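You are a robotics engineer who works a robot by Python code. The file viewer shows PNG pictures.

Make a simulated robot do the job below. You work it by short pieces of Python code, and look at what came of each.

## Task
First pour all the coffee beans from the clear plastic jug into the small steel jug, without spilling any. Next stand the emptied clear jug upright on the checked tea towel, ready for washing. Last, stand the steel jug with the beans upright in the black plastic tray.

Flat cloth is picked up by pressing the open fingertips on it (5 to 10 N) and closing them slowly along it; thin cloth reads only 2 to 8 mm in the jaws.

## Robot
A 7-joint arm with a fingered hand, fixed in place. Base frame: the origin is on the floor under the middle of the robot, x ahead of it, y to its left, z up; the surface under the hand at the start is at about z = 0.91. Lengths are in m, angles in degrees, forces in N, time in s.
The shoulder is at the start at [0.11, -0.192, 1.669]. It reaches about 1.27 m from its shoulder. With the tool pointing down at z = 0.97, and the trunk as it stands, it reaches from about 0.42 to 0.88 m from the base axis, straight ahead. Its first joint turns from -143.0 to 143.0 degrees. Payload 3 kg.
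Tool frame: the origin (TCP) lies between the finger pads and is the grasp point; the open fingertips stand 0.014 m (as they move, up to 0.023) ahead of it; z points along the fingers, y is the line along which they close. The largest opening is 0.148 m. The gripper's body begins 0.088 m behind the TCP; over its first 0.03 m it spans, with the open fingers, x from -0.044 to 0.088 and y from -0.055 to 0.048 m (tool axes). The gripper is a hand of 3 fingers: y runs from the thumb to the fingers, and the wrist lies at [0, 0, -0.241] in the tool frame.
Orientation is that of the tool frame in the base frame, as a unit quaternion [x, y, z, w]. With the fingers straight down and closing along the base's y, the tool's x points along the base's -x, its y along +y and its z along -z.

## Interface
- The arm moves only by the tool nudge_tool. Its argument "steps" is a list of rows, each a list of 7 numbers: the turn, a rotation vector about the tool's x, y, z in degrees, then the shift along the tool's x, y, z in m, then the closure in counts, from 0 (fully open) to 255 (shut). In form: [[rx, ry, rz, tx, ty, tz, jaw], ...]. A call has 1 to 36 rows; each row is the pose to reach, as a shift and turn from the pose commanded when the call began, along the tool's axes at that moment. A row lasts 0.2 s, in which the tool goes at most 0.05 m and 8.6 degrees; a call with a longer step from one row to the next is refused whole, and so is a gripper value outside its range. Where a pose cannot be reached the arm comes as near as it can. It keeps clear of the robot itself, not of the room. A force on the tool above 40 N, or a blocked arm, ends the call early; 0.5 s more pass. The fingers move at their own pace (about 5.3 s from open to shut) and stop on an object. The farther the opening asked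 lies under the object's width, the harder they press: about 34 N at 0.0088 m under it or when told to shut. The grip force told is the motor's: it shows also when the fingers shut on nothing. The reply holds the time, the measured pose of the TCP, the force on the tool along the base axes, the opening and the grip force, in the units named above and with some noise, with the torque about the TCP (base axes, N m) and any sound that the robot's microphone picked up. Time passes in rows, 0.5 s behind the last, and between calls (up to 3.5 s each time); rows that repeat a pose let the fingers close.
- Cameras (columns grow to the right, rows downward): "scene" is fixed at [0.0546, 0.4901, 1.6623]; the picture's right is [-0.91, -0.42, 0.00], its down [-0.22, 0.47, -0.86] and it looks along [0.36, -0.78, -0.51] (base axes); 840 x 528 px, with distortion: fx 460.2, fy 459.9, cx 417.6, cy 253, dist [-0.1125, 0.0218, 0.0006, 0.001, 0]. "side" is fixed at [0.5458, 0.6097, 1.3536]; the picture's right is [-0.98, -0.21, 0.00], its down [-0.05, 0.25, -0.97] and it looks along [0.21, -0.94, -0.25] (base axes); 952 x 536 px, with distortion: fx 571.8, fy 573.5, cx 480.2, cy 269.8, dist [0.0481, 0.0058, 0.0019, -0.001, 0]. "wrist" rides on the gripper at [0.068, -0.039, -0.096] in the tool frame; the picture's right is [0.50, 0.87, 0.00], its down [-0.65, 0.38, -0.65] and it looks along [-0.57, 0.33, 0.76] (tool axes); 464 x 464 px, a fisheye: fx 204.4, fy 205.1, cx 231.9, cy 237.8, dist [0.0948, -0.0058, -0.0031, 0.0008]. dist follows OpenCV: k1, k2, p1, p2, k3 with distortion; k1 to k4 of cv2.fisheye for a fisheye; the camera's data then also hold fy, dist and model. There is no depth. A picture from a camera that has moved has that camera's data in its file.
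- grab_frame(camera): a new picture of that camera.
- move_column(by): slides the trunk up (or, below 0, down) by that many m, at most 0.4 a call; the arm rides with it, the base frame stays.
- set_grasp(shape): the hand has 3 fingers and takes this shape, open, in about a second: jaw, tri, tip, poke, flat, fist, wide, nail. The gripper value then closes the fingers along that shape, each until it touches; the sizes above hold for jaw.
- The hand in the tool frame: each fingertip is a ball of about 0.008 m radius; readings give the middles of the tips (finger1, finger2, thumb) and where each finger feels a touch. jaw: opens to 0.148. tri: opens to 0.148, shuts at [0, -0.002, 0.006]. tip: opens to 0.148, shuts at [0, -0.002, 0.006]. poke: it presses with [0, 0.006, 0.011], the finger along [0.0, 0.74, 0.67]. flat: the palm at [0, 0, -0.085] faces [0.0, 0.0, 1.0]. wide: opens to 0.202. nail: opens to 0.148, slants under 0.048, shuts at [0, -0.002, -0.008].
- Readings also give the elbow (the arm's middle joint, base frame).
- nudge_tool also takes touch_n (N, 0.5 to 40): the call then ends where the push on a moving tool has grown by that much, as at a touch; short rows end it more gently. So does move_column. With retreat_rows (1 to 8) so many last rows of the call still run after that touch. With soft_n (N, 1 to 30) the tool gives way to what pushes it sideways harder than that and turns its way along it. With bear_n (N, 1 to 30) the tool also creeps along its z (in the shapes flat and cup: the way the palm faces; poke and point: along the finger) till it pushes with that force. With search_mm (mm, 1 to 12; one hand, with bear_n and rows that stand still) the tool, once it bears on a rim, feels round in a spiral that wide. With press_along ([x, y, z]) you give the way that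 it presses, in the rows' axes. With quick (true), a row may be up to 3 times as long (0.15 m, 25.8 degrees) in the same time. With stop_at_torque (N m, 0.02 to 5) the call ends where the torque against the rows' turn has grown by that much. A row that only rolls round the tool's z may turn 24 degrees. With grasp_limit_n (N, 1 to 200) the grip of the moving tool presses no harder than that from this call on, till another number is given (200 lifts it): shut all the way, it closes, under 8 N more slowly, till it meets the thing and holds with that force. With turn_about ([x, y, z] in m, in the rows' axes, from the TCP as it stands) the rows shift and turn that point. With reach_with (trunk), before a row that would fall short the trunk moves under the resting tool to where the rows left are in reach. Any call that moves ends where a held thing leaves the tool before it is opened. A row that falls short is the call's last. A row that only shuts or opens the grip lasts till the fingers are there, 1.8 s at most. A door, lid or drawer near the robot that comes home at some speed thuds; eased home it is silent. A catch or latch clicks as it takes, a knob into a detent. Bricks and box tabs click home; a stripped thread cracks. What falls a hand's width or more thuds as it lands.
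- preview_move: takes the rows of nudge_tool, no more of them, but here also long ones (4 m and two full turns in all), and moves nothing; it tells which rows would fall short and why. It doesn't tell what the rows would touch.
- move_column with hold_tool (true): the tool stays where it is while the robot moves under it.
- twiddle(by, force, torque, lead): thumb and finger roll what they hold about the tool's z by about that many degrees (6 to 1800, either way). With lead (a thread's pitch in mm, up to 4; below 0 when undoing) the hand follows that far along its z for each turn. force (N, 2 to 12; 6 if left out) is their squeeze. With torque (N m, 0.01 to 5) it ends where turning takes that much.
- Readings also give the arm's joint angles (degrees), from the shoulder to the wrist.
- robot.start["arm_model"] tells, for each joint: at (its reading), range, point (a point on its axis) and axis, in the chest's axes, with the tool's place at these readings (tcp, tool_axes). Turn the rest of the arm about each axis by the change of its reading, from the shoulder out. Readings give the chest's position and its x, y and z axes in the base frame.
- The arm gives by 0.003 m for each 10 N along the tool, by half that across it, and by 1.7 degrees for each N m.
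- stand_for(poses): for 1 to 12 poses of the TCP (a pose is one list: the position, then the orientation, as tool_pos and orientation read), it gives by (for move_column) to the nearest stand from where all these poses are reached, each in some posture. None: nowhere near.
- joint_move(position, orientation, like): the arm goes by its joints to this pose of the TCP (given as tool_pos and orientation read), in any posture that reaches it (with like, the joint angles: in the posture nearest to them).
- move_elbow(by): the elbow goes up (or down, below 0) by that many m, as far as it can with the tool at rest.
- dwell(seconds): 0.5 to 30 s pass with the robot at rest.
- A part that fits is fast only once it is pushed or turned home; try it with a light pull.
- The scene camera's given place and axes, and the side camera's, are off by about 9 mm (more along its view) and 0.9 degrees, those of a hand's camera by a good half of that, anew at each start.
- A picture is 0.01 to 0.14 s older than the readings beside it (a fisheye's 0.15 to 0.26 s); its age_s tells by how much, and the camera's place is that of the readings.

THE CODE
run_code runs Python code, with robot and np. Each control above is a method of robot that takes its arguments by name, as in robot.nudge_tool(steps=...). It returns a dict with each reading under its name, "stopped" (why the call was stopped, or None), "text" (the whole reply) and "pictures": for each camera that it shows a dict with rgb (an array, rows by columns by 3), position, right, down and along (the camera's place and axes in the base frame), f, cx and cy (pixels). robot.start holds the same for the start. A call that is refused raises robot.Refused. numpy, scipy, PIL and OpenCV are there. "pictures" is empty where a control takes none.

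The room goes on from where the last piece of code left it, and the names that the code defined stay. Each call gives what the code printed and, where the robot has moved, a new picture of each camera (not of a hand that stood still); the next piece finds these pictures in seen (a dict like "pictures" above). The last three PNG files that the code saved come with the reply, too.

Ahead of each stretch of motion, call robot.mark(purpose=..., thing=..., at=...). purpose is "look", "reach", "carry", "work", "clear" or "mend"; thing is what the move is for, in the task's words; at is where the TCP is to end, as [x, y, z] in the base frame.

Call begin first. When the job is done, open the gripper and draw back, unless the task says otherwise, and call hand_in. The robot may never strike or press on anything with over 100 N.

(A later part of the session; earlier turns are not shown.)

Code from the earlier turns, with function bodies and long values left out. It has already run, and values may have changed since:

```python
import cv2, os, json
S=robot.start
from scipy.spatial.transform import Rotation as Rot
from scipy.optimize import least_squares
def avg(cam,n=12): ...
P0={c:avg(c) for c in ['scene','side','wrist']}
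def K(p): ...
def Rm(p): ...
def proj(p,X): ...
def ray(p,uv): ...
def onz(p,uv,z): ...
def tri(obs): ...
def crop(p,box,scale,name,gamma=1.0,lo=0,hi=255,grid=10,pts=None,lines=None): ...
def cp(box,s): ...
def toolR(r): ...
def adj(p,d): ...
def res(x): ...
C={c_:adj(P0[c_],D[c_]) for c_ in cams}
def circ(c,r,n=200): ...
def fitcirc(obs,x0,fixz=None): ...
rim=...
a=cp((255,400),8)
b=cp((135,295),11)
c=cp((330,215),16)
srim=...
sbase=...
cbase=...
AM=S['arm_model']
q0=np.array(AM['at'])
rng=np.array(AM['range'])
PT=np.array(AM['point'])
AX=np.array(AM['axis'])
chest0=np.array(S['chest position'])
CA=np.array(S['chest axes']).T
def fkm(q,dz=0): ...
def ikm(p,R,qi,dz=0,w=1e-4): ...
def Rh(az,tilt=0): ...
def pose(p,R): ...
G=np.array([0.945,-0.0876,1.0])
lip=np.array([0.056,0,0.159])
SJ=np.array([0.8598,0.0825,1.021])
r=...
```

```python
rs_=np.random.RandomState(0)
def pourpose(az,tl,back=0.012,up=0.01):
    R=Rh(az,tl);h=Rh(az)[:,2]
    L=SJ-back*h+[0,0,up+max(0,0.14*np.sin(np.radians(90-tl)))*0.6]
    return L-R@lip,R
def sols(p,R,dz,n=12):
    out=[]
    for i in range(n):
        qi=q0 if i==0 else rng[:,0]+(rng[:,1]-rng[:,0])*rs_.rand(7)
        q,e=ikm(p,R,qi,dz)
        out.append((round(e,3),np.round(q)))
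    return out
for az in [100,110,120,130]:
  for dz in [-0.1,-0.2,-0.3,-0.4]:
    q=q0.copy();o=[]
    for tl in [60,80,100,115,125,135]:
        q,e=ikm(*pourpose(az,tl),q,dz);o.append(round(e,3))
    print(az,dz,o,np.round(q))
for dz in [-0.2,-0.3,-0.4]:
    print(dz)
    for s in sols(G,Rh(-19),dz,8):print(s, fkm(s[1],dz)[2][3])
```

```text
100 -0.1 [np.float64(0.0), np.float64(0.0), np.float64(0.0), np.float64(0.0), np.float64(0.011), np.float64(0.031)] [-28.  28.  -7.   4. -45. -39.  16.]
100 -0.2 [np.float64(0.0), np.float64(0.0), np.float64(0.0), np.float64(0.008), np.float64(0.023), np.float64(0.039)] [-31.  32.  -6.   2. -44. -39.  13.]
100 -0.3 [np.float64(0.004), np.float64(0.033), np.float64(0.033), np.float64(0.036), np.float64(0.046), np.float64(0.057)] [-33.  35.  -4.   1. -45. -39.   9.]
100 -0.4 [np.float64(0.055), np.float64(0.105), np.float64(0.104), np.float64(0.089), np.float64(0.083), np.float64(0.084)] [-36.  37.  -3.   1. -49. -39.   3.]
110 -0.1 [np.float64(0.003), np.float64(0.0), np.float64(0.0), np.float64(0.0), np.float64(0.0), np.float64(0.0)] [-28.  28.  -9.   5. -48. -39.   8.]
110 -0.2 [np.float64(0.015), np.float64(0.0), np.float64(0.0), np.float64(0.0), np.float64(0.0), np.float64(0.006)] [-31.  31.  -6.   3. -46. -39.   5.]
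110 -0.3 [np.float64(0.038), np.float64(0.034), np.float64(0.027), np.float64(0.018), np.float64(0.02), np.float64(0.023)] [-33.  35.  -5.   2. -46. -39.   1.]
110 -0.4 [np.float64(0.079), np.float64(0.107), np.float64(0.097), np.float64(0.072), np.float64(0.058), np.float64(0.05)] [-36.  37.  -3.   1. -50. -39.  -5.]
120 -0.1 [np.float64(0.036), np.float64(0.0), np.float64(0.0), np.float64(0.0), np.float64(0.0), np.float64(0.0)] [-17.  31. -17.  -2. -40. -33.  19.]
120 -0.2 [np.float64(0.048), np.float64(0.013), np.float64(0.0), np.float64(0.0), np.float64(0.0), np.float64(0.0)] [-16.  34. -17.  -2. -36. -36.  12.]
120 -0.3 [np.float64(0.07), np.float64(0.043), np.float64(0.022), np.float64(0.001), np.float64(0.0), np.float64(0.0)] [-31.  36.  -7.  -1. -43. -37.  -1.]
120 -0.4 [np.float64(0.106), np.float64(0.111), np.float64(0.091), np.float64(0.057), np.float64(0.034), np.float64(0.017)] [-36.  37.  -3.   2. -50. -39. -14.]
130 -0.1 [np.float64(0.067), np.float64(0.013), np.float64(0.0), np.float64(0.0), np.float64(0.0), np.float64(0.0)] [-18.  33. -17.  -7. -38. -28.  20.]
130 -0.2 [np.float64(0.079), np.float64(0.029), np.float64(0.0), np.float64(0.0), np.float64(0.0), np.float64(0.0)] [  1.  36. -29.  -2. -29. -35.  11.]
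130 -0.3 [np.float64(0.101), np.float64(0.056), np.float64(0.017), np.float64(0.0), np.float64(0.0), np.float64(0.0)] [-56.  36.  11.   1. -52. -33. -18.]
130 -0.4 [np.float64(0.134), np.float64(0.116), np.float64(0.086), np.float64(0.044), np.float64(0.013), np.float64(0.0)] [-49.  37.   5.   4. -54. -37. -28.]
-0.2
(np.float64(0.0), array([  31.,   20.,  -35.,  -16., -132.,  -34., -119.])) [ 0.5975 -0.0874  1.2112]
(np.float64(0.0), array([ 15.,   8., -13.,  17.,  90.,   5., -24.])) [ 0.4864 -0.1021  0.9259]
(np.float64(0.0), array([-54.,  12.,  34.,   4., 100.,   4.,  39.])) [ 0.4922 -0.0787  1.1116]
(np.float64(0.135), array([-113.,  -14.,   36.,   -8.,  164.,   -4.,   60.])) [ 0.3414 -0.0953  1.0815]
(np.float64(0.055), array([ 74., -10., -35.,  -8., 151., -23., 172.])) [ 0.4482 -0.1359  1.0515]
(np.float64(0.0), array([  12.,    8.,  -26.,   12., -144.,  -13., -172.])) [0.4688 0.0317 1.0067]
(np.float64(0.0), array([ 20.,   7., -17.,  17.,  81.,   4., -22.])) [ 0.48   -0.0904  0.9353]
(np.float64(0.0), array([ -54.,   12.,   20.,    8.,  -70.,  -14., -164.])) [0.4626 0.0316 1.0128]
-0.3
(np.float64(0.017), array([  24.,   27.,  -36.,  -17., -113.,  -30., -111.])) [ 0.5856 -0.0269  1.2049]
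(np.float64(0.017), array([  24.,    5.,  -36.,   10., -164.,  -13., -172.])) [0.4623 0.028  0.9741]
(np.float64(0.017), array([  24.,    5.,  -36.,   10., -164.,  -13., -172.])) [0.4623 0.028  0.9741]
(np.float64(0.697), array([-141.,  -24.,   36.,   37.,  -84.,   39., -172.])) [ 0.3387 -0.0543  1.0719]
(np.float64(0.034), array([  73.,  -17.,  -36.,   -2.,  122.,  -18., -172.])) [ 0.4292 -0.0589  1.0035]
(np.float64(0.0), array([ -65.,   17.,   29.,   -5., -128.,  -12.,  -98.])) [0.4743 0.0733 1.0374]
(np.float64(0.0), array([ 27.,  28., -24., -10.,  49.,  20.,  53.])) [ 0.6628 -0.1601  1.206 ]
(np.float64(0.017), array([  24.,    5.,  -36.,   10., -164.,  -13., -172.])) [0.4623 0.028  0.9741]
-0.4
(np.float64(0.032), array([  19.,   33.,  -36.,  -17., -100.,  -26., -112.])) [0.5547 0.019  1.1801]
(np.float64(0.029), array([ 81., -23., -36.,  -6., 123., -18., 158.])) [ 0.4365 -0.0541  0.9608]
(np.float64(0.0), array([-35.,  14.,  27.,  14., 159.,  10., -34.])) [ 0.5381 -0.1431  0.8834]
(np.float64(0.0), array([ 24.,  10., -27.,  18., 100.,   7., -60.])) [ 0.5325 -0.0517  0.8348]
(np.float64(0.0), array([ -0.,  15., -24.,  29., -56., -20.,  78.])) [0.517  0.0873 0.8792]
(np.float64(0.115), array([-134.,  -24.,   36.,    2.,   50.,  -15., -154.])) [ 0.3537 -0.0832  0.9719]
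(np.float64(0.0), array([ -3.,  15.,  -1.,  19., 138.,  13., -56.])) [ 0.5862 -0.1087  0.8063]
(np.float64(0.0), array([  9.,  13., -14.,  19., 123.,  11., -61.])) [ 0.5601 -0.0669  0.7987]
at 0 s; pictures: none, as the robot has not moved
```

```python
NS=[1,3,2,4,1,3,1];LS=0.0796
U=AX/np.linalg.norm(AX,axis=1)[:,None]
rod=lambda v:cv2.Rodrigues(np.array(v,float))[0]
SUB=[];d=U[0].copy()
for i in range(7):
    if NS[i]==1: SUB.append((i,PT[i]));continue
    ds=[]
    for k in range(NS[i]):
        d=rod(U[i]*np.radians(q0[i]))@d;ds.append(d)
    ps=[PT[i]]
    for k in range(NS[i]-2,-1,-1): ps.insert(0,ps[0]-LS*ds[k])
    SUB+=[(i,p) for p in ps];print(i,d)
print([round(np.linalg.norm(SUB[k+1][1]-SUB[k][1]),4) for k in range(len(SUB)-1)])
def fkm(q,dz=0,jac=False):
    R=np.eye(3);t=np.zeros(3);pts=[];axs=[]
    Rs=[rod(U[i]*np.radians(q[i]-q0[i])) for i in range(7)]
    for i,P in SUB:
        pts.append(R@P+t);axs.append(R@U[i])
        t=t+R@(P-Rs[i]@P);R=R@Rs[i]
    p=R@np.array(AM['tcp'])+t;Rt=R@np.array(AM['tool_axes']).T
    o=chest0+[0,0,dz];pts=np.array(pts);axs=np.array(axs)
    if jac:
        J=np.zeros((6,7));v=np.cross(axs,p-pts)
        for k,(i,P) in enumerate(SUB): J[:3,i]+=CA@v[k];J[3:,i]+=CA@axs[k]
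        return CA@p+o,CA@Rt,J
    return CA@p+o,CA@Rt,pts@CA.T+o
def ikm(p,R,qi,dz=0,it=60):
    q=np.array(qi,float)
    for n in range(it):
        pp,RR,J=fkm(q,dz,True);e=np.r_[p-pp,0.3*Rot.from_matrix(R@RR.T).as_rotvec()];J[3:]*=0.3
        if np.linalg.norm(e)<2e-4:break
        fr=np.ones(7,bool)
        for k in range(4):
            Jf=J*fr;dq=np.degrees(Jf.T@np.linalg.solve(Jf@Jf.T+4e-4*np.eye(6),e))
            bad=fr&(((q>=rng[:,1])&(dq>0))|((q<=rng[:,0])&(dq<0)))
            if not bad.any():break
            fr&=~bad
        dq*=min(1,20/np.abs(dq*NS).max()) if np.abs(dq).max()>0 else 0
        q=np.clip(q+dq,rng[:,0],rng[:,1])
    return q,float(np.linalg.norm(e))
for az in [90,100,110,120,130]:
  for dz in [0,-0.1,-0.2,-0.3]:
    q=np.array([-20,28,-9,5,-45,-35,10.]);o=[]
    for tl in [60,80,100,115,125,135]:
        q,e=ikm(*pourpose(az,tl),q,dz);o.append(round(e,3))
    print(az,dz,o,np.round(q))
for dz in [-0.1,-0.2,-0.3,-0.4]:
    print(dz)
    for s in sols(G,Rh(-19),dz,30):
        if s[0]<0.003:print(s, fkm(s[1],dz)[2][9],fkm(s[1],dz)[2][:,2].min().round(3))
```

```text
1 [ 0.0923 -0.9488  0.3022]
2 [ 0.9745 -0.203   0.0954]
3 [ 0.8769 -0.0625  0.4766]
5 [ 0.0022 -0.0044 -1.    ]
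[np.float64(0.0849), np.float64(0.0796), np.float64(0.0796), np.float64(0.0794), np.float64(0.0796), np.float64(0.0794), np.float64(0.0796), np.float64(0.0796), np.float64(0.0796), np.float64(0.0796), np.float64(0.0677), np.float64(0.0796), np.float64(0.0796), np.float64(0.06)]
90 0 [0.0, 0.0, 0.0, 0.005, 0.045, 0.084] [-36.  31.  -2.  -1. -29. -36.  35.]
90 -0.1 [0.0, 0.0, 0.0, 0.004, 0.043, 0.085] [-36.  31.  -2.   2. -31. -39.  28.]
90 -0.2 [0.0, 0.0, 0.01, 0.02, 0.068, 0.105] [-31.  37.  -5.  -5. -39. -39.  32.]
90 -0.3 [0.0, 0.032, 0.053, 0.055, 0.063, 0.216] [-50.  37.   8.  -6. -53. -39.  22.]
100 0 [0.0, 0.0, 0.0, 0.0, 0.018, 0.062] [-36.  28.  -3.   3. -36. -39.  23.]
100 -0.1 [0.0, 0.0, 0.0, 0.0, 0.015, 0.046] [-37.  31.  -3.   2. -38. -39.  19.]
100 -0.2 [0.0, 0.0, 0.003, 0.0, 0.025, 0.06] [-31.  36.  -7.  -4. -41. -39.  23.]
100 -0.3 [0.001, 0.036, 0.045, 0.037, 0.037, 0.045] [-45.  37.   2.  -1. -49. -39.   9.]
110 0 [0.004, 0.0, 0.0, 0.0, 0.0, 0.006] [-38.  28.  -3.   2. -43. -36.  16.]
110 -0.1 [0.0, 0.0, 0.0, 0.0, 0.0, 0.0] [-29.  32.  -9.  -1. -40. -37.  17.]
110 -0.2 [0.009, 0.0, 0.0, 0.001, 0.0, 0.0] [-32.  35.  -7.  -1. -42. -39.  11.]
110 -0.3 [0.029, 0.041, 0.038, 0.018, 0.01, 0.011] [-44.  37.   0.  -1. -48. -39.   3.]
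120 0 [0.056, 0.0, 0.0, 0.0, 0.0, 0.0] [ -9.  27. -23.   3. -51. -37.  14.]
120 -0.1 [0.039, 0.0, 0.0, 0.0, 0.0, 0.0] [ -6.  35. -25.  -3. -29. -35.  21.]
120 -0.2 [0.059, 0.004, 0.0, 0.0, 0.0, 0.0] [ -5.  37. -25.  -1. -28. -38.  14.]
120 -0.3 [0.102, 0.115, 0.031, 0.001, 0.0, 0.0] [-60.  33.  10.   6. -55. -39. -20.]
130 0 [0.093, 0.01, 0.0, 0.0, 0.0, 0.0] [ -2.  21. -30.   8. -72. -36.  -4.]
130 -0.1 [0.085, 0.012, 0.0, 0.0, 0.0, 0.0] [ 10.  34. -36.  -1. -31. -35.  15.]
130 -0.2 [0.094, 0.074, 0.0, 0.0, 0.0, 0.0] [ 11.  37. -35.   1. -26. -38.   8.]
130 -0.3 [0.157, 0.111, 0.024, 0.0, 0.0, 0.0] [-67.  29.  16.  11. -51. -39. -36.]
-0.1
(0.0, array([  17.,   29.,  -30.,  -17., -117.,  -27., -110.])) [ 0.5571 -0.0403  1.2269] 0.989
(0.0, array([ -85.,    3.,   33.,    8.,  -34.,  -17., -160.])) [ 0.4439 -0.1006  1.0667] 1.007
(0.0, array([ 67.,   0., -35.,   0., -20.,  15.,  28.])) [ 0.4277 -0.0566  1.0704] 0.989
(0.0, array([ 23.,  28., -33., -16.,  62.,  27.,  66.])) [ 0.5462 -0.0546  1.2186] 0.985
(0.0, array([-20.,   9.,  -1.,  17.,  90.,  13.,  -3.])) [ 0.4337 -0.0621  1.004 ] 1.004
(0.0, array([141.,  -8., -12., -16., -69.,  16.,   0.])) [ 0.4345 -0.095   1.0032] 1.003
(0.0, array([-68.,  27.,  30., -14.,  30.,  20.,  84.])) [0.5161 0.045  1.2112] 1.005
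(0.0, array([  22.,   29.,  -32.,  -16., -118.,  -27., -113.])) [ 0.5601 -0.0593  1.2341] 1.009
(0.0, array([-82.,  21.,  33.,  -9.,  52.,  15.,  78.])) [0.4692 0.0502 1.1618] 1.007
(0.0, array([ 23.,  28., -33., -16.,  62.,  27.,  66.])) [ 0.5462 -0.0546  1.2186] 0.985
(0.0, array([  70.,   -1.,  -35.,   -0.,  157.,  -15., -152.])) [ 0.4283 -0.057   1.0708] 0.989
(0.0, array([ 104.,  -24.,  -32.,   12., -141.,   17.,   83.])) [0.4866 0.0493 1.1807] 0.987
(0.0, array([  29.,    6.,  -28.,   10., -164.,  -11., -157.])) [ 0.4247 -0.037   1.0483] 1.001
(0.0, array([  19.,   29.,  -31.,  -17., -117.,  -27., -111.])) [ 0.5555 -0.0476  1.2274] 0.99
(0.0, array([  63.,    1.,  -35.,    1.,  164.,  -14., -152.])) [ 0.4291 -0.0578  1.0713] 0.989
(0.0, array([-96.,  11.,  35.,  -4., 103.,  11.,  51.])) [ 0.4345 -0.0018  1.1012] 1.004
(0.0, array([ -91.,   15.,   34.,   -6., -100.,  -12., -115.])) [0.4406 0.0253 1.1167] 0.995
(0.0, array([ 25.,  28., -33., -15.,  61.,  27.,  65.])) [ 0.555 -0.067  1.225] 1.005
-0.2
(0.0, array([-66.,   4.,  33.,  16., 155.,  21.,  -0.])) [ 0.4586 -0.1374  0.9974] 0.997
(0.0, array([ -4.,   8., -15.,  20., -93., -11., 151.])) [ 0.4203 -0.0212  0.9431] 0.943
(0.0, array([ -5.,   8., -14.,  20.,  89.,  11., -29.])) [ 0.4199 -0.0248  0.9388] 0.939
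(0.0, array([  18.,    6.,  -30.,   16., -137.,   -8.,  171.])) [0.4162 0.0031 0.9914] 0.991
(0.0, array([-34.,   8.,  11.,  21., -56., -17., 158.])) [ 0.4451 -0.0965  0.935 ] 0.935
(0.0, array([  18.,    6.,  -30.,   16., -138.,   -8.,  172.])) [0.4162 0.0031 0.9914] 0.991
(0.0, array([-70.,   3.,  35.,  15., 158.,  21.,   2.])) [ 0.4585 -0.1421  1.0047] 0.995
(0.0, array([-24.,   8.,   2.,  21., -67., -15., 153.])) [ 0.4276 -0.0722  0.9177] 0.918
(0.0, array([-12.,   8.,  -8.,  21.,  99.,  13., -30.])) [ 0.4208 -0.0439  0.9266] 0.927
(0.0, array([110.,  -3., -35., -15., -21.,  21.,   2.])) [ 0.4585 -0.1419  1.0047] 0.993
(0.0, array([ 32.,   3., -36.,  13.,  13.,   8.,   8.])) [0.4093 0.0027 1.0098] 0.993
-0.3
(0.0, array([  3.,   8., -25.,  21., -91., -10., 129.])) [0.421  0.0171 0.9051] 0.898
(0.0, array([ 18.,   6., -36.,  18.,  55.,   7., -34.])) [0.416  0.0249 0.9529] 0.947
(0.0, array([  5.,   8., -27.,  21.,  85.,   9., -50.])) [0.4232 0.0198 0.9188] 0.909
(0.0, array([  0.,   9., -23.,  22., -87., -10., 128.])) [0.434  0.0144 0.914 ] 0.901
(0.0, array([ 18.,   6., -36.,  18.,  55.,   7., -34.])) [0.416  0.0249 0.9529] 0.947
(0.0, array([-25.,   9.,   4.,  24., 127.,  18., -44.])) [ 0.454  -0.0726  0.8602] 0.848
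(0.002, array([-59.,   5.,  36.,  20., 164.,  23., -12.])) [ 0.472  -0.1512  0.9485] 0.943
(0.0, array([ -5.,   9., -18.,  23., -79., -12., 127.])) [0.4341 0.0012 0.8939] 0.881
(0.0, array([ 18.,   6., -36.,  18.,  55.,   7., -34.])) [0.416  0.0249 0.9529] 0.947
(0.0, array([  2.,   9., -24.,  22., -90., -10., 129.])) [0.4381 0.0102 0.92  ] 0.906
(0.0, array([-27.,   9.,   6.,  24., -50., -19., 138.])) [ 0.4568 -0.0779  0.8629] 0.85
-0.4
(0.0, array([  2.,  10., -29.,  23.,  95.,  12., -68.])) [0.4377 0.0365 0.8736] 0.846
(0.0, array([  3.,  10., -30.,  23.,  94.,  11., -68.])) [0.438  0.0364 0.8803] 0.851
(0.0, array([-11.,  11., -15.,  25., -65., -16., 112.])) [0.4575 0.0108 0.8312] 0.804
(0.0, array([-11.,  11., -15.,  25., -65., -16., 112.])) [0.4575 0.0108 0.8312] 0.804
(0.0, array([  3.,  10., -29.,  23., -86., -11., 112.])) [0.4416 0.0308 0.8736] 0.846
(0.0, array([ 10.,   9., -35.,  21., -98., -10., 116.])) [0.4322 0.0359 0.8933] 0.866
(0.0, array([-50.,   8.,  35.,  23., -10., -25., 153.])) [ 0.4913 -0.1542  0.8879] 0.861
(0.0, array([  3.,  10., -29.,  23., -86., -12., 112.])) [0.4416 0.0308 0.8736] 0.846
(0.0, array([  4.,  10., -30.,  23., -87., -11., 113.])) [0.4419 0.0307 0.8803] 0.851
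(0.0, array([-48.,   9.,  33.,  24., -12., -25., 151.])) [ 0.4961 -0.1419  0.8911] 0.858
(0.0, array([ -6.,  11., -20.,  25., -72., -14., 111.])) [0.4565 0.0167 0.8517] 0.823
(0.0, array([  5.,  10., -31.,  22.,  90.,  11., -67.])) [0.44   0.0362 0.8822] 0.855
(0.0, array([  1.,  11., -28.,  23.,  97.,  12., -69.])) [0.4494 0.0362 0.8832] 0.851
(0.0, array([  3.,  10., -30.,  23., -86., -11., 112.])) [0.438  0.0364 0.8803] 0.851
(0.0, array([  3.,  10., -29.,  23., -86., -11., 112.])) [0.4416 0.0308 0.8736] 0.846
(0.0, array([-28.,  11.,   8.,  26., -41., -22., 126.])) [ 0.4895 -0.07    0.8194] 0.79
at 0 s; pictures: none, as the robot has not moved
```

```python
cur_p=np.array(S['tool_pos']);cur_R=toolR(S)
def rows_from(p0,R0,poses,jaws):
    out=[]
    for (p,R),j in zip(poses,jaws):
        out.append([float(v) for v in np.r_[np.degrees(Rot.from_matrix(R0.T@R).as_rotvec()),R0.T@(np.array(p)-p0)]]+[float(j)])
    return out
def interp(poses,dp=0.02,da=4):
    out=[]
    for (p0,R0),(p1,R1) in zip(poses[:-1],poses[1:]):
        rv=Rot.from_matrix(R0.T@R1).as_rotvec();n=int(max(1,np.ceil(np.linalg.norm(p1-p0)/dp),np.ceil(np.degrees(np.linalg.norm(rv))/da)))
        out.append([(p0+(p1-p0)*k/n,R0@rod(rv*k/n)) for k in range(1,n+1)])
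    return out
def follow(poses,q,dz=0,show=True):
    for seg in interp(poses):
        em=0;zm=9
        for p,R in seg:
            q,e=ikm(p,R,q,dz);em=max(em,e);pts=fkm(q,dz)[2];zm=min(zm,pts[:,2].min())
        if show:print(np.round(p,3),np.round(q),round(em,4),round(zm,3),np.round(pts[9],2))
    return q
hv=lambda az:np.array([np.cos(np.radians(az)),np.sin(np.radians(az)),0])
UP=np.array([0,0,1.])
def route(pitch,paz=118,taz=0):
    f=lambda p,az,tl:(np.array(p,float),Rh(az,tl+pitch))
    pp=lambda az,tl:(pourpose(az,tl)[0],Rh(az,tl+pitch))
    T=np.array([0.70,-0.735,1.005])-0.091*hv(taz)
    return [f(G-0.08*hv(-19)+0.06*UP,-19,10),f(G,-19,0),f(G+[-0.06,-0.01,0.08],-19,5),f([0.86,-0.12,1.18],30,45),f([0.9,-0.05,1.22],90,65),pp(paz,85),pp(paz,105),pp(paz,130),pp(paz,85),f([0.8,-0.2,1.25],50,60),f([0.68,-0.55,1.15],10,20),f(T+0.04*UP,taz,0),f(T,taz,0),f(T-0.05*hv(taz),taz,0)]
for pitch in [0,10]:
    rt=route(pitch)
    print(pitch);follow([(cur_p,cur_R)]+rt,q0,0)
    print(robot.preview_move(steps=rows_from(cur_p,cur_R,rt,[0]*len(rt)))['text'])
```

```text
0
[ 0.869 -0.062  1.06 ] [  27.   -0.  -33.   15. -163.   -7. -172.] 0.0759 1.091 [0.35 0.03 1.16]
[ 0.945 -0.088  1.   ] [  21.   10.  -21.    4. -156.  -17. -142.] 0.0002 1.0 [ 0.45 -0.07  1.11]
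[ 0.885 -0.098  1.08 ] [  24.    1.  -30.   16. -164.   -6. -165.] 0.0002 1.016 [0.36 0.01 1.15]
[ 0.86 -0.12  1.18] [ -11.   10.   27.   26. -116.   27.  -92.] 0.0794 1.109 [ 0.47 -0.33  1.27]
[ 0.9  -0.05  1.22] [ -26.   24.   20.   11. -138.   39. -172.] 0.012 1.239 [ 0.64 -0.18  1.42]
[0.898 0.01  1.192] [  29.   35.  -30.   -3. -164.   28. -172.] 0.056 1.375 [ 0.63 -0.13  1.55]
[0.872 0.06  1.199] [  27.   37.  -33.   -4. -164.   27. -172.] 0.0731 1.379 [ 0.61 -0.08  1.57]
[0.838 0.124 1.189] [  21.   37.  -32.   -4. -164.   28. -170.] 0.2292 1.369 [ 0.6  -0.03  1.57]
[0.898 0.01  1.192] [  29.   35.  -30.   -3. -164.   28. -172.] 0.2056 1.366 [ 0.63 -0.13  1.55]
[ 0.8  -0.2   1.25] [  67.   26.  -36.    7. -164.   34. -134.] 0.0832 1.38 [ 0.56 -0.38  1.47]
[ 0.68 -0.55  1.15] [ 119.    9.  -36.    7. -164.   30. -172.] 0.1399 1.194 [ 0.31 -0.53  1.25]
[ 0.609 -0.735  1.045] [  62.    7.    8.   18.  -81.   22. -172.] 0.1133 1.093 [ 0.18 -0.51  1.09]
[ 0.609 -0.735  1.005] [  62.    7.    8.   18.  -83.   21. -172.] 0.0851 1.092 [ 0.18 -0.51  1.09]
[ 0.559 -0.735  1.005] [  67.    7.    8.   18.  -82.   23. -172.] 0.0835 1.086 [ 0.15 -0.5   1.09]
would fall short: row 1, 2, 3, 4, 10 (row 1: joint 3, 6 at its end (1 is at the shoulder); short by 0.557 m and 164.0 degrees; another posture of the arm reaches the last pose; with reach_with the robot looks for a place from which the rows are in reach)
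fingertips at the last pose, as now bent (base frame): [[0.563, -0.776, 1.077], [0.563, -0.776, 0.935], [0.563, -0.653, 1.006]]
10
[ 0.869 -0.062  1.06 ] [  34.   -1.  -36.   13. -164.   -8. -172.] 0.074 1.094 [0.36 0.03 1.18]
[ 0.945 -0.088  1.   ] [  41.    8.  -29.    2. -158.  -15. -156.] 0.0385 1.031 [ 0.45 -0.08  1.15]
[ 0.885 -0.098  1.08 ] [  31.   -0.  -34.   15. -164.   -6. -172.] 0.0291 1.047 [0.36 0.01 1.17]
[ 0.86 -0.12  1.18] [  -5.   12.   15.   27. -134.   35.  -97.] 0.1276 1.101 [ 0.51 -0.28  1.27]
[ 0.9  -0.05  1.22] [ -31.   25.   20.   10. -152.   39. -172.] 0.0208 1.231 [ 0.64 -0.13  1.44]
[0.898 0.01  1.192] [ -41.   19.   19.   17. -164.   39. -172.] 0.1163 1.32 [ 0.58 -0.04  1.36]
[0.872 0.06  1.199] [ -65.   16.   31.   17. -164.   39. -172.] 0.1118 1.307 [0.51 0.01 1.35]
[0.838 0.124 1.189] [ -78.   11.   36.   18. -164.   39. -172.] 0.1209 1.286 [0.46 0.03 1.32]
[0.898 0.01  1.192] [ -41.   19.   19.   17. -164.   39. -172.] 0.1163 1.288 [ 0.58 -0.04  1.36]
[ 0.8  -0.2   1.25] [ -44.   28.   36.    6. -158.   39. -160.] 0.103 1.328 [ 0.6  -0.19  1.5 ]
[ 0.68 -0.55  1.15] [  32.    5.   33.   26.  -80.   19. -124.] 0.0881 1.226 [ 0.19 -0.53  1.24]
[ 0.609 -0.735  1.045] [  69.    8.    3.   18.  -97.   24. -172.] 0.0027 1.079 [ 0.2  -0.5   1.09]
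[ 0.609 -0.735  1.005] [  61.    8.    8.   17.  -89.   22. -172.] 0.0376 1.062 [ 0.19 -0.51  1.1 ]
[ 0.559 -0.735  1.005] [  66.    7.    9.   18.  -88.   24. -172.] 0.0366 1.071 [ 0.15 -0.51  1.09]
would fall short: row 1, 2, 3, 4, 10, 11, 12, 13, 14 (row 1: joint 3, 6 at its end (1 is at the shoulder); short by 0.556 m and 163.0 degrees; another posture of the arm reaches the last pose; with reach_with the robot looks for a place from which the rows are in reach)
fingertips at the last pose, as now bent (base frame): [[0.575, -0.776, 1.075], [0.551, -0.776, 0.935], [0.563, -0.653, 1.005]]
at 0 s; pictures: scene, wrist, side
```

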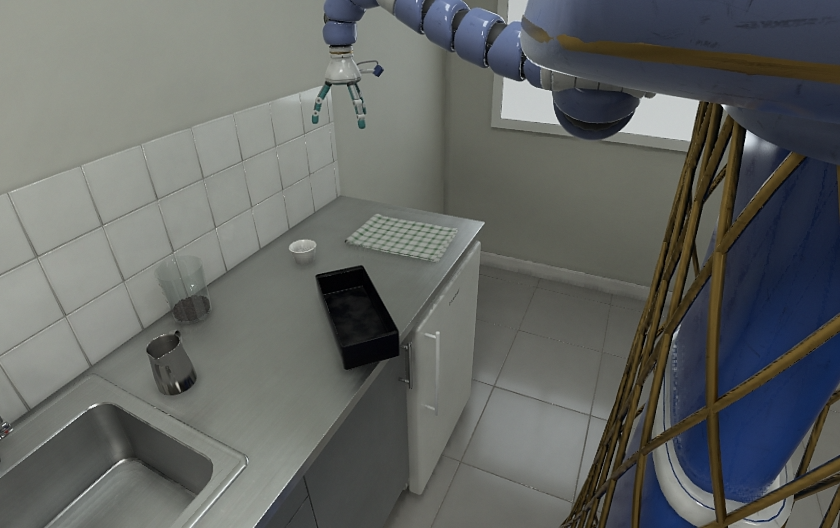

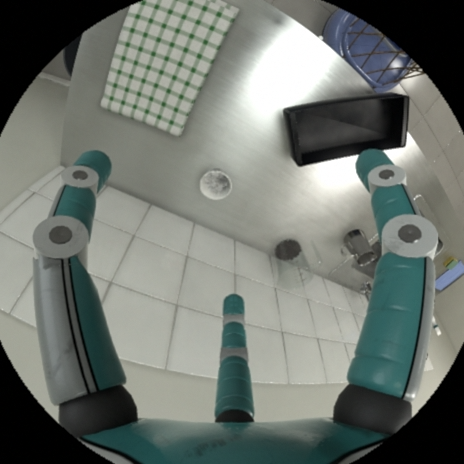

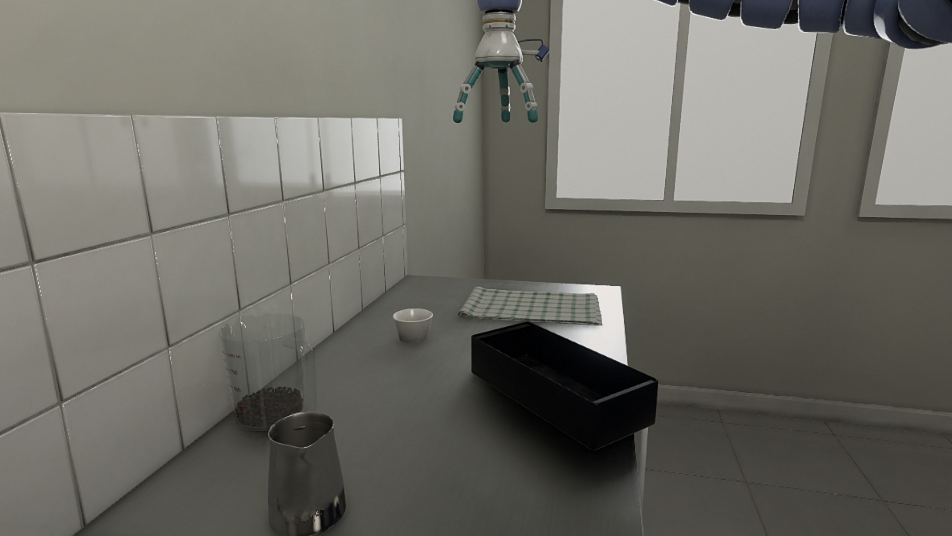

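```python
mid=rng.mean(1);half=(rng[:,1]-rng[:,0])/2
def marg(q): return float((1-np.abs((q-mid)/half)).min())
def ikbest(p,R,qi,dz=0,n=40):
    q,e=ikm(p,R,qi,dz)
    if e>2e-3:return q,e
    for k in range(n):
        _,_,J=fkm(q,dz,True);nv=np.linalg.svd(J)[2][-1]
        u=(q-mid)/half;g=(u**5/half)@nv;H=(5*u**4/half**2)@nv**2
        st=np.clip(-g/H,-4,4)
        if abs(st)<0.1:break
        q2,e2=ikm(p,R,np.clip(q+st*nv,rng[:,0],rng[:,1]),dz)
        if e2>2e-3:break
        q,e=q2,e2
    return q,e
def allbest(p,R,dz,n=25):
    out=[]
    for i in range(n):
        qi=mid+half*(2*rs_.rand(7)-1)*0.8
        q,e=ikbest(p,R,qi,dz)
        if e<2e-3 and not any(np.abs(q-o).max()<12 for o in out):out.append(q)
    return sorted(out,key=lambda q:-marg(q))
for pitch in [0,15]:
  for dz in [0.0,-0.1]:
    for nm,(p,R) in {'pre':(G-0.07*hv(-19)+0.02*UP,Rh(-19,pitch)),'grasp':(G,Rh(-19,pitch)),'towel0':(np.array([0.72,-0.735,1.005])-0.091*hv(0),Rh(0,pitch)),'towel-45':(np.array([0.72,-0.735,1.005])-0.091*hv(-45),Rh(-45,pitch))}.items():
        print(pitch,dz,nm)
        for q in allbest(p,R,dz)[:4]:print('    ',np.round(q),round(marg(q),2),np.round(fkm(q,dz)[2][9],2))
```

```text
0 0.0 pre
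     [ -7.   6. -11.  15.  54.  13.  17.] 0.66 [ 0.36 -0.03  1.06]
     [ 94.  -1. -28. -10. -37.  22.  25.] 0.22 [ 0.4  -0.11  1.11]
     [-89.  17.  30. -10.  67.  16.  80.] 0.17 [0.41 0.06 1.19]
     [ -94.   15.   30.   -9. -102.  -15. -105.] 0.16 [0.4  0.05 1.18]
0 0.0 grasp
     [-5. 10. -9.  9. 50. 15. 31.] 0.63 [ 0.43 -0.06  1.08]
     [-68.  14.  22.  -2.  78.  15.  62.] 0.38 [ 0.46 -0.    1.15]
     [ -68.   14.   22.   -2. -102.  -15. -118.] 0.31 [ 0.46 -0.    1.15]
     [ 111.  -14.  -22.    2.   80.  -15. -120.] 0.21 [ 0.45 -0.01  1.14]
0 0.0 towel0
     [ 73.  10.  -1.  11.  94. -24. -17.] 0.38 [ 0.22 -0.51  1.07]
     [ -60.  -14.   23.    2. -111.  -21.  -42.] 0.32 [ 0.19 -0.57  1.15]
     [105.  21. -19.  -9. -81.  23. 116.] 0.25 [ 0.2  -0.64  1.21]
     [-61. -15.  23.   3.  74.  21. 135.] 0.22 [ 0.19 -0.58  1.16]
0 0.0 towel-45
     [41.  1. -2. 20. 43.  2. 45.] 0.61 [ 0.26 -0.3   1.02]
     [44.  1. -4. 20. 11.  2. 72.] 0.58 [ 0.26 -0.29  1.02]
     [ 67.  -0. -17.  19.  93.  -6. -38.] 0.44 [ 0.32 -0.25  1.05]
     [  39.    1.   -0.   20. -128.   -2. -143.] 0.17 [ 0.25 -0.3   1.02]
0 -0.1 pre
     [ -8.   5. -14.  20.  71.  11. -11.] 0.57 [ 0.35 -0.01  1.  ]
     [-23.   6.  -3.  21. -86. -14. 165.] 0.04 [ 0.36 -0.05  0.98]
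     [  10.    3.  -26.   17. -148.   -8. -172.] 0.0 [0.35 0.02 1.03]
0 -0.1 grasp
     [ -2.   8. -13.  15.  65.  11.   2.] 0.61 [ 0.42 -0.04  1.01]
     [  25.   28.  -33.  -15. -119.  -27. -115.] 0.06 [ 0.55 -0.06  1.22]
     [ -90.   16.   34.   -6. -105.  -12. -112.] 0.05 [0.45 0.03 1.13]
     [  89.  -15.  -34.    6.   83.  -12. -117.] 0.05 [0.44 0.02 1.12]
0 -0.1 towel0
     [ 67.   8.   3.  17.  94. -23.   3.] 0.41 [ 0.21 -0.51  0.99]
     [119.  26. -31. -13. -65.  22. 114.] 0.14 [ 0.2  -0.65  1.21]
     [ -41.  -16.   35.    6. -110.  -18.  -41.] 0.04 [ 0.16 -0.59  1.13]
     [ 31.  30.  31. -16.  87. -31. -66.] 0.02 [ 0.29 -0.63  1.24]
0 -0.1 towel-45
     [ 51.   0. -12.  25.  21.  -5.  45.] 0.43 [ 0.3  -0.26  0.96]
     [ 23.  -0.  14.  25. 136.   9. -19.] 0.17 [ 0.21 -0.37  0.97]
     [  53.   -0.  -14.   25. -152.    5. -145.] 0.07 [ 0.31 -0.25  0.97]
     [   6.   -3.   29.   24.  -39.  -15. -171.] 0.01 [ 0.19 -0.44  1.03]
15 0.0 pre
     [ -2.   5. -17.  18.  87.  12. -25.] 0.47 [ 0.36 -0.01  1.1 ]
     [-15.   6.  -8.  19. -77. -14. 154.] 0.11 [ 0.36 -0.04  1.08]
     [ -79.   27.   36.  -15. -149.  -16.  -96.] 0.0 [0.48 0.06 1.31]
     [ -79.   -0.   33.   15.   -9.  -23. -172.] 0.0 [ 0.43 -0.14  1.16]
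15 0.0 grasp
     [  4.   9. -16.  13.  79.  11. -10.] 0.52 [ 0.43 -0.04  1.11]
     [103.  -7. -29.  -7. -29.  14.   8.] 0.19 [ 0.45 -0.08  1.15]
     [-75.  20.  30.  -8.  60.  10.  71.] 0.17 [0.48 0.03 1.24]
     [  25.   25.  -29.  -13. -120.  -22. -124.] 0.15 [ 0.56 -0.09  1.29]
15 0.0 towel0
     [ 60.   8.   7.  16.  87. -22.   6.] 0.43 [ 0.21 -0.51  1.09]
     [117.  24. -29. -11.  99. -16. -58.] 0.17 [ 0.2  -0.64  1.27]
     [113.  25. -27. -13. -75.  17. 117.] 0.16 [ 0.22 -0.65  1.29]
     [-50. -18.  31.   7.  67.  15. 142.] 0.13 [ 0.18 -0.61  1.23]
15 0.0 towel-45
     [ 53.   0. -13.  24.   1.  -8.  62.] 0.48 [ 0.31 -0.26  1.06]
     [ 18.  -0.  17.  24. 157.  12. -30.] 0.04 [ 0.21 -0.39  1.08]
     [  71.   -2.  -26.   22. -164.    9. -162.] 0.0 [ 0.36 -0.24  1.11]
     [  -6.   -5.   34.   21.  -16.  -15. -172.] 0.0 [ 0.21 -0.45  1.15]
15 -0.1 pre
     [ -7.   5. -19.  22. 102.  13. -50.] 0.38 [0.36 0.01 1.04]
     [-10.   6. -16.  23. -73. -15. 131.] 0.24 [0.36 0.   1.03]
15 -0.1 grasp
     [  2.   8. -18.  18.  98.  12. -40.] 0.4 [ 0.42 -0.02  1.05]
     [ -5.   8. -13.  19. -72. -14. 139.] 0.19 [ 0.43 -0.03  1.03]
15 -0.1 towel0
     [ 57.   8.  12.  20.  88. -22.  23.] 0.43 [ 0.19 -0.53  1.03]
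     [  55.    8.   13.   20.  -89.   22. -157.] 0.09 [ 0.19 -0.53  1.03]
15 -0.1 towel-45
     [ 49.   1. -15.  28.  -8. -14.  66.] 0.32 [ 0.33 -0.26  1.  ]
at 0 s; pictures: none, as the robot has not moved
```

```python
PITCH=7
def desc(q,dz=0):
    p,R,pts=fkm(q,dz);Rj=R@rod([0,np.radians(PITCH),0])
    z=Rj[:,2];y=Rj[:,1]
    az=np.degrees(np.arctan2(y[0],-y[1]));roll=np.degrees(np.arcsin(y[2]));tl=np.degrees(np.arctan2(-z[2],Rj[2,0]))
    return f"{np.round(p,3)} az {az:.0f} tilt {tl:.0f} roll {roll:.0f} q {np.round(q)} minz {pts[:,2].min():.3f} maxx {pts[:,0].max():.3f}"
pre=G-0.09*hv(-19)+0.045*UP
qpre,e=ikbest(pre,Rh(-19,PITCH),np.array([-7,6,-11,15,54,13,17.]));print(qpre,e)
for s in np.linspace(0,1,11):print(desc(q0+(qpre-q0)*s))
qg,e=ikm(G,Rh(-19,PITCH),qpre);print('grasp',desc(qg))
ql,e=ikm(G+[-0.05,-0.01,0.12],Rh(-19,PITCH),qg);print('lift',desc(ql))
for az in [110,118,125]:
  for tl in [70,80,100,120,135]:
    qp,e=ikbest(pourpose(az,tl)[0],Rh(az,tl+PITCH),np.array([-20,28,-9,5,-45,-35,10.]));print(round(e,3),desc(qp))
qp,e=ikbest(pourpose(118,75)[0],Rh(118,75+PITCH),np.array([-20,28,-9,5,-45,-35,10.]))
for s in np.linspace(0,1,11):print(desc(ql+(qp-ql)*s))
```

```text
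[ -7.1408   4.4709 -14.8708  18.7108  73.9208  11.4214 -10.7203] 0.00011183044924464197
[ 0.743 -0.513  1.366] az 180 tilt 83 roll -0 q [ 84.  36. -36.   6.  19. -39. -94.] minz 1.493 maxx 0.742
[ 0.867 -0.387  1.389] az -179 tilt 102 roll 15 q [ 75.  33. -34.   7.  24. -34. -86.] minz 1.483 maxx 0.810
[ 0.955 -0.267  1.437] az -176 tilt 117 roll 33 q [ 66.  30. -32.   9.  30. -29. -77.] minz 1.469 maxx 0.859
[ 1.012 -0.172  1.489] az -172 tilt 131 roll 54 q [ 57.  26. -30.  10.  35. -24. -69.] minz 1.428 maxx 0.892
[ 1.046 -0.11   1.524] az -158 tilt 153 roll 77 q [ 48.  23. -28.  11.  41. -19. -61.] minz 1.387 maxx 0.913
[ 1.067 -0.076  1.524] az -19 tilt -62 roll 79 q [ 39.  20. -25.  12.  46. -14. -52.] minz 1.339 maxx 0.923
[ 1.074 -0.059  1.482] az -2 tilt -39 roll 58 q [ 29.  17. -23.  14.  52.  -9. -44.] minz 1.290 maxx 0.918
[ 1.063 -0.05   1.4  ] az -1 tilt -28 roll 38 q [ 20.  14. -21.  15.  57.  -4. -36.] minz 1.236 maxx 0.894
[ 1.025 -0.045  1.289] az -4 tilt -19 roll 21 q [ 11.  11. -19.  16.  63.   1. -27.] minz 1.183 maxx 0.848
[ 0.957 -0.046  1.165] az -10 tilt -9 roll 8 q [  2.   8. -17.  17.  68.   6. -19.] minz 1.129 maxx 0.779
[ 0.86  -0.058  1.045] az -19 tilt 0 roll -0 q [ -7.   4. -15.  19.  74.  11. -11.] minz 1.067 maxx 0.690
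grasp [ 0.945 -0.088  1.   ] az -19 tilt 0 roll 0 q [-10.   9.  -7.  12.  74.  13.  10.] minz 1.022 maxx 0.776
lift [ 0.895 -0.098  1.12 ] az -19 tilt -0 roll 0 q [  4.   5. -22.  20.  80.   9. -32.] minz 1.132 maxx 0.726
0.0 [ 0.9   -0.029  1.19 ] az 110 tilt 70 roll 0 q [ 19.  31. -17.   1.  15. -32.  -3.] minz 1.366 maxx 0.919
0.0 [ 0.892 -0.007  1.192] az 110 tilt 80 roll 0 q [ 20.  31. -22.   2.   5. -33.   4.] minz 1.373 maxx 0.896
0.0 [0.873 0.045 1.197] az 110 tilt 100 roll 0 q [ 11.  32. -24.   1. -13. -34.  15.] minz 1.370 maxx 0.855
0.0 [0.853 0.1   1.197] az 110 tilt 120 roll 0 q [-13.  32. -16.  -3. -30. -34.  23.] minz 1.341 maxx 0.816
0.025 [0.821 0.129 1.18 ] az 109 tilt 133 roll -0 q [-40.  30.  -2.  -1. -46. -35.  22.] minz 1.296 maxx 0.776
0.0 [ 0.916 -0.023  1.19 ] az 118 tilt 70 roll 0 q [  2.  32.  -6.  -0.  13. -33. -17.] minz 1.366 maxx 0.941
0.0 [ 0.904 -0.001  1.192] az 118 tilt 80 roll 0 q [ 14.  31. -18.   1.   5. -33.  -6.] minz 1.373 maxx 0.910
0.0 [0.878 0.048 1.197] az 118 tilt 100 roll 0 q [ 14.  31. -26.   1. -15. -33.   8.] minz 1.370 maxx 0.853
0.0 [0.851 0.099 1.197] az 118 tilt 120 roll 0 q [  0.  32. -25.  -1. -31. -34.  19.] minz 1.341 maxx 0.800
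0.0 [0.831 0.136 1.183] az 118 tilt 135 roll 0 q [-23.  31. -15.  -5. -45. -33.  27.] minz 1.294 maxx 0.764
0.017 [ 0.911 -0.02   1.19 ] az 125 tilt 71 roll 0 q [ -9.  29.   1.   4.  11. -36. -25.] minz 1.366 maxx 0.940
0.0 [0.914 0.005 1.192] az 125 tilt 80 roll 0 q [  6.  31. -13.   1.   5. -32. -15.] minz 1.373 maxx 0.921
0.0 [0.882 0.05  1.197] az 125 tilt 100 roll -0 q [ 16.  30. -27.   2. -17. -33.   1.] minz 1.370 maxx 0.852
0.0 [0.849 0.098 1.197] az 125 tilt 120 roll 0 q [-11.  22. -20.  12. -59. -38. -12.] minz 1.341 maxx 0.786
0.0 [0.825 0.132 1.183] az 125 tilt 135 roll 0 q [-30.  21. -12.  11. -67. -37.  -8.] minz 1.294 maxx 0.743
[ 0.895 -0.098  1.12 ] az -19 tilt -0 roll 0 q [  4.   5. -22.  20.  80.   9. -32.] minz 1.132 maxx 0.726
[ 0.954 -0.012  1.205] az -6 tilt -11 roll 7 q [  4.   7. -21.  18.  73.   4. -30.] minz 1.151 maxx 0.775
[0.988 0.08  1.267] az 7 tilt -17 roll 17 q [  5.  10. -20.  16.  66.   0. -28.] minz 1.175 maxx 0.813
[1.001 0.167 1.3  ] az 20 tilt -18 roll 28 q [  6.  13. -19.  14.  59.  -4. -26.] minz 1.204 maxx 0.841
[1.    0.235 1.303] az 36 tilt -13 roll 40 q [  6.  15. -18.  12.  52.  -8. -24.] minz 1.237 maxx 0.862
[0.992 0.274 1.281] az 58 tilt 2 roll 47 q [  7.  18. -18.  10.  45. -12. -21.] minz 1.274 maxx 0.880
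[0.982 0.279 1.245] az 83 tilt 23 roll 48 q [  8.  21. -17.   8.  38. -16. -19.] minz 1.306 maxx 0.895
[0.971 0.247 1.207] az 103 tilt 43 roll 42 q [  8.  23. -16.   6.  31. -20. -17.] minz 1.311 maxx 0.908
[0.958 0.181 1.179] az 115 tilt 57 roll 29 q [  9.  26. -15.   4.  24. -24. -15.] minz 1.321 maxx 0.918
[0.939 0.091 1.172] az 119 tilt 67 roll 15 q [ 10.  29. -14.   3.  17. -28. -13.] minz 1.340 maxx 0.924
[ 0.91  -0.012  1.192] az 118 tilt 75 roll 0 q [ 10.  31. -13.   1.  10. -33. -11.] minz 1.371 maxx 0.926
at 0 s; pictures: none, as the robot has not moved
```

```python
from scipy.interpolate import CubicSpline
NSa=np.array(NS,float)
def feats(q,dz,extra):
    p,R,pts=fkm(q,dz);u=np.abs((q-mid)/half)
    f=np.r_[np.radians(q)*np.sqrt(NSa)*0.25,p*3,R.ravel()*0.35]
    pen=np.r_[np.maximum(u-0.85,0)*1.0,np.maximum(u-0.99,0)*10,extra(p,R,pts)]
    return f,pen
def trajopt(qa,qb,extra,dz=0,N=16,init=None):
    Q=np.linspace(qa,qb,N+1) if init is None else init
    def parts(X):
        Qs=np.vstack([qa,X.reshape(-1,7),qb]);FP=[feats(q,dz,extra) for q in Qs]
        return Qs,np.array([a for a,b in FP]),np.array([b for a,b in FP])
    def comb(F,Pn): return np.r_[np.diff(F,axis=0).ravel(),2*np.diff(F,2,axis=0).ravel(),Pn[1:-1].ravel()]
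    def rs(X): return comb(*parts(X)[1:])
    def jac(X):
        Qs,F,Pn=parts(X);r0=comb(F,Pn);J=[]
        for k in range(1,N):
            for j in range(7):
                q=Qs[k].copy();q[j]+=1e-3;F2=F.copy();P2=Pn.copy();F2[k],P2[k]=feats(q,dz,extra);J.append((comb(F2,P2)-r0)/1e-3)
        return np.array(J).T
    s=least_squares(rs,Q[1:-1].ravel(),jac=jac,max_nfev=40)
    return np.vstack([qa,s.x.reshape(-1,7),qb])
def ex1(p,R,pts): return [10*max(p[0]-0.92,0),10*max(1.04-p[2],0),10*max(1.06-pts[:,2].min(),0)]
Q1=trajopt(q0,qpre,ex1)
for q in Q1:print(desc(q))
def ex2(p,R,pts):
    Rj=R@rod([0,np.radians(PITCH),0]);c1=p+Rj@[0.056,0,0.091];c2=p+Rj@[-0.088,0,0.091]
    return [5*R[2,1],10*max(c1[0]-0.985,0),10*max(c2[0]-0.985,0),10*max(1.10-c1[2],0),10*max(1.03+0.07*np.clip((c2[1]+0.13)/0.04,0,1)-c2[2],0),3*max(Rj[2,2],0)]
Q2=trajopt(ql,qp,ex2)
for q in Q2:print(desc(q))
```

```text
[ 0.743 -0.513  1.366] az 180 tilt 83 roll -0 q [ 84.  36. -36.   6.  19. -39. -94.] minz 1.493 maxx 0.742
[ 0.77  -0.49   1.336] az 173 tilt 85 roll 13 q [ 82.  34. -33.   5.  26. -37. -89.] minz 1.488 maxx 0.758
[ 0.793 -0.466  1.308] az 166 tilt 85 roll 24 q [ 80.  33. -31.   4.  32. -35. -84.] minz 1.473 maxx 0.768
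[ 0.813 -0.441  1.283] az 158 tilt 83 roll 35 q [ 79.  30. -29.   4.  36. -34. -79.] minz 1.432 maxx 0.776
[ 0.831 -0.415  1.26 ] az 148 tilt 77 roll 45 q [ 77.  27. -28.   5.  37. -34. -74.] minz 1.388 maxx 0.780
[ 0.846 -0.388  1.238] az 134 tilt 67 roll 53 q [ 75.  23. -26.   7.  38. -34. -68.] minz 1.343 maxx 0.781
[ 0.858 -0.361  1.218] az 115 tilt 52 roll 59 q [ 72.  18. -25.  10.  39. -34. -62.] minz 1.298 maxx 0.778
[ 0.866 -0.332  1.198] az 92 tilt 33 roll 61 q [ 67.  14. -23.  13.  41. -33. -56.] minz 1.245 maxx 0.769
[ 0.872 -0.303  1.179] az 69 tilt 16 roll 59 q [ 62.  11. -21.  16.  44. -32. -50.] minz 1.194 maxx 0.756
[ 0.875 -0.273  1.16 ] az 50 tilt 3 roll 54 q [ 55.   8. -20.  18.  48. -29. -44.] minz 1.151 maxx 0.741
[ 0.876 -0.242  1.142] az 35 tilt -5 roll 47 q [ 48.   5. -18.  20.  51. -25. -39.] minz 1.118 maxx 0.726
[ 0.876 -0.211  1.125] az 24 tilt -9 roll 40 q [ 39.   3. -17.  21.  55. -21. -34.] minz 1.094 maxx 0.712
[ 0.875 -0.181  1.108] az 14 tilt -10 roll 31 q [ 30.   2. -16.  22.  58. -15. -29.] minz 1.079 maxx 0.701
[ 0.872 -0.15   1.092] az 6 tilt -10 roll 23 q [ 20.   1. -16.  22.  61.  -9. -25.] minz 1.071 maxx 0.693
[ 0.869 -0.12   1.076] az -2 tilt -8 roll 15 q [ 10.   2. -16.  21.  65.  -2. -21.] minz 1.069 maxx 0.688
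[ 0.865 -0.089  1.06 ] az -10 tilt -5 roll 7 q [  1.   3. -15.  20.  69.   5. -16.] minz 1.068 maxx 0.687
[ 0.86  -0.058  1.045] az -19 tilt 0 roll -0 q [ -7.   4. -15.  19.  74.  11. -11.] minz 1.067 maxx 0.690
[ 0.895 -0.098  1.12 ] az -19 tilt -0 roll 0 q [  4.   5. -22.  20.  80.   9. -32.] minz 1.132 maxx 0.726
[ 0.894 -0.084  1.142] az -21 tilt 0 roll 0 q [  8.   4. -27.  19.  67.   9. -28.] minz 1.160 maxx 0.727
[ 0.893 -0.071  1.161] az -21 tilt -0 roll 0 q [ 12.   4. -31.  19.  54.   8. -23.] minz 1.182 maxx 0.726
[ 0.892 -0.058  1.174] az -18 tilt -2 roll -0 q [ 16.   2. -34.  18.  39.   7. -15.] minz 1.190 maxx 0.721
[ 0.89  -0.048  1.176] az -11 tilt -4 roll -0 q [ 19.   1. -36.  19.  23.   2.  -4.] minz 1.185 maxx 0.714
[ 0.891 -0.041  1.178] az 0 tilt -3 roll 0 q [ 19.   0. -36.  22.   9.  -5.   9.] minz 1.189 maxx 0.711
[ 0.895 -0.036  1.186] az 12 tilt -0 roll 0 q [ 18.   1. -33.  24.   4. -13.  19.] minz 1.197 maxx 0.719
[ 0.899 -0.031  1.194] az 24 tilt 4 roll 0 q [ 20.   3. -30.  25.   4. -20.  25.] minz 1.197 maxx 0.738
[ 0.904 -0.027  1.203] az 36 tilt 11 roll 0 q [ 24.   6. -28.  25.   6. -26.  29.] minz 1.202 maxx 0.764
[ 0.91  -0.023  1.211] az 47 tilt 18 roll 0 q [ 28.   9. -26.  23.  10. -30.  31.] minz 1.219 maxx 0.797
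[ 0.914 -0.019  1.218] az 57 tilt 25 roll 0 q [ 31.  13. -24.  20.  14. -33.  32.] minz 1.251 maxx 0.831
[ 0.916 -0.017  1.223] az 67 tilt 34 roll 0 q [ 33.  17. -23.  16.  18. -34.  31.] minz 1.296 maxx 0.864
[ 0.916 -0.015  1.226] az 77 tilt 43 roll 0 q [ 32.  22. -21.  12.  22. -34.  27.] minz 1.353 maxx 0.890
[ 0.914 -0.014  1.226] az 86 tilt 52 roll 0 q [ 28.  26. -19.   8.  23. -34.  20.] minz 1.380 maxx 0.908
[ 0.911 -0.013  1.222] az 96 tilt 60 roll 0 q [ 22.  29. -17.   4.  21. -34.  11.] minz 1.389 maxx 0.920
[ 0.909 -0.013  1.212] az 106 tilt 68 roll 0 q [ 15.  31. -15.   2.  16. -33.   0.] minz 1.386 maxx 0.926
[ 0.91  -0.012  1.192] az 118 tilt 75 roll 0 q [ 10.  31. -13.   1.  10. -33. -11.] minz 1.371 maxx 0.926
at 0 s; pictures: none, as the robot has not moved
```

```python
rt=[fkm(q)[:2] for q in Q1[1:]]+[(G,Rh(-19,PITCH))]+[fkm(q)[:2] for q in Q2[[0,2,4,5,6,7,8,10,12,14,16]]]+[(pourpose(118,tl)[0],Rh(118,tl+PITCH)) for tl in [90,100,110,120,128,135]]
print(len(rt))
r=robot.preview_move(steps=rows_from(cur_p,cur_R,rt,[0]*len(rt)));print(r['text'],r.keys())
follow([(cur_p,cur_R)]+rt,q0,0)
rt=[fkm(q)[:2] for q in Q1[1:]]+[(G,Rh(-19,PITCH))]
for dz in [0]:
    r=robot.preview_move(steps=rows_from(cur_p,cur_R,rt,[0]*len(rt)));print(r['text'])
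```

```text
34
would fall short: row 19, 20, 21, 22, 23, 24, 25, 26 (row 19: joint 3, 7 at its end (1 is at the shoulder); short by 0.053 m and 2.0 degrees; another posture of the arm reaches the last pose; with reach_with the robot looks for a place from which the rows are in reach)
fingertips at the last pose, as now bent (base frame): [[0.847, 0.19, 1.123], [0.888, 0.113, 1.235], [0.759, 0.094, 1.179]] dict_keys(['stopped', 'text', 'would fall short', 'fingertips at the last pose, as now bent (base frame)', 'pictures'])
[ 0.77  -0.49   1.336] [ 80.  33. -32.   6.  22. -39. -88.] 0.0001 1.483 [ 0.49 -0.52  1.57]
[ 0.793 -0.466  1.308] [ 77.  30. -30.   7.  26. -38. -82.] 0.0 1.47 [ 0.5  -0.53  1.52]
[ 0.813 -0.441  1.283] [ 75.  27. -28.   7.  30. -37. -77.] 0.0 1.432 [ 0.5  -0.54  1.48]
[ 0.831 -0.415  1.26 ] [ 74.  25. -26.   7.  34. -35. -72.] 0.0 1.388 [ 0.5  -0.54  1.43]
[ 0.846 -0.388  1.238] [ 75.  22. -26.   7.  38. -34. -68.] 0.0002 1.343 [ 0.49 -0.53  1.38]
[ 0.858 -0.361  1.218] [ 76.  19. -27.   8.  39. -32. -64.] 0.0 1.298 [ 0.48 -0.5   1.33]
[ 0.866 -0.332  1.198] [ 79.  15. -29.   9.  35. -31. -60.] 0.0 1.254 [ 0.47 -0.46  1.28]
[ 0.872 -0.303  1.179] [ 79.  10. -31.  12.  28. -31. -57.] 0.0 1.214 [ 0.46 -0.39  1.23]
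[ 0.875 -0.273  1.16 ] [ 76.   5. -32.  15.  23. -30. -54.] 0.0 1.178 [ 0.45 -0.31  1.19]
[ 0.876 -0.242  1.142] [ 72.   1. -34.  17.  20. -29. -54.] 0.0 1.147 [ 0.43 -0.24  1.18]
[ 0.876 -0.211  1.125] [ 69.  -3. -36.  18.  19. -26. -54.] 0.0 1.119 [ 0.42 -0.17  1.18]
[ 0.875 -0.181  1.108] [ 63.  -5. -36.  19.  26. -22. -54.] 0.0 1.097 [ 0.4  -0.11  1.17]
[ 0.872 -0.15   1.092] [ 57.  -6. -36.  18.  35. -17. -56.] 0.0 1.081 [ 0.38 -0.05  1.17]
[ 0.869 -0.12   1.076] [ 51.  -7. -36.  17.  51. -12. -63.] 0.0 1.072 [ 0.36 -0.01  1.17]
[ 0.865 -0.089  1.06 ] [ 47.  -6. -36.  15.  87.  -8. -90.] 0.0001 1.067 [0.35 0.02 1.17]
[ 0.86  -0.058  1.045] [  45.   -5.  -36.   11.  146.   -9. -139.] 0.0001 1.067 [0.35 0.04 1.17]
[ 0.945 -0.088  1.   ] [ 105.   -9.  -26.   -4.  122.  -14. -151.] 0.0002 1.022 [ 0.44 -0.05  1.13]
[ 0.895 -0.098  1.12 ] [  34.   -1.  -36.   15.  164.   -5. -148.] 0.0166 1.039 [0.37 0.02 1.19]
[ 0.893 -0.071  1.161] [  29.   -1.  -36.   16.  164.   -5. -147.] 0.04 1.136 [0.36 0.03 1.19]
[ 0.89  -0.048  1.176] [  21.    0.  -36.   19.  164.   -2. -146.] 0.0297 1.16 [0.35 0.03 1.2 ]
[ 0.891 -0.041  1.178] [   7.    3.  -26.   24.  164.    6. -126.] 0.0001 1.155 [ 0.35 -0.    1.16]
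[ 0.895 -0.036  1.186] [-48.  -0.  36.  22. 164.  11.  -1.] 0.0216 1.108 [ 0.42 -0.27  1.2 ]
[ 0.899 -0.031  1.194] [-45.   0.  36.  20. 164.   3.  -1.] 0.0484 1.185 [ 0.42 -0.29  1.2 ]
[ 0.904 -0.027  1.203] [-47.   1.  36.  16. 164.  -4.  -3.] 0.0812 1.18 [ 0.43 -0.3   1.2 ]
[ 0.914 -0.019  1.218] [-33.  13.  33.  15.  95. -25.  40.] 0.1043 1.176 [ 0.53 -0.27  1.3 ]
[ 0.916 -0.015  1.226] [-31.  22.  26.  10.  62. -35.  18.] 0.0 1.293 [ 0.62 -0.2   1.39]
[ 0.911 -0.013  1.222] [-22.  26.  14.   9.  31. -39.   2.] 0.0 1.368 [ 0.66 -0.15  1.45]
[ 0.91  -0.012  1.192] [-17.  27.   6.   8.  10. -38. -18.] 0.0 1.371 [ 0.67 -0.09  1.46]
[0.892 0.022 1.19 ] [-37.  25.  14.  11.   0. -39. -17.] 0.0002 1.369 [0.62 0.   1.43]
[0.878 0.048 1.197] [-45.  24.  15.  12.  -9. -39. -15.] 0.0001 1.37 [0.59 0.05 1.42]
[0.865 0.073 1.2  ] [-50.  23.  14.  12. -20. -38. -13.] 0.0 1.36 [0.56 0.1  1.4 ]
[0.851 0.099 1.197] [-55.  24.  13.  10. -31. -37.  -9.] 0.0 1.341 [0.53 0.15 1.39]
[0.84  0.119 1.191] [-58.  24.  11.   8. -40. -36.  -4.] 0.0 1.318 [0.51 0.19 1.38]
[0.831 0.136 1.183] [-58.  25.   9.   5. -47. -34.   4.] 0.0001 1.294 [0.49 0.21 1.38]
every row is in reach
fingertips at the last pose, as now bent (base frame): [[0.944, -0.131, 1.07], [0.928, -0.126, 0.929], [0.976, -0.012, 0.999]]
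at 0 s; pictures: scene, wrist, side
```

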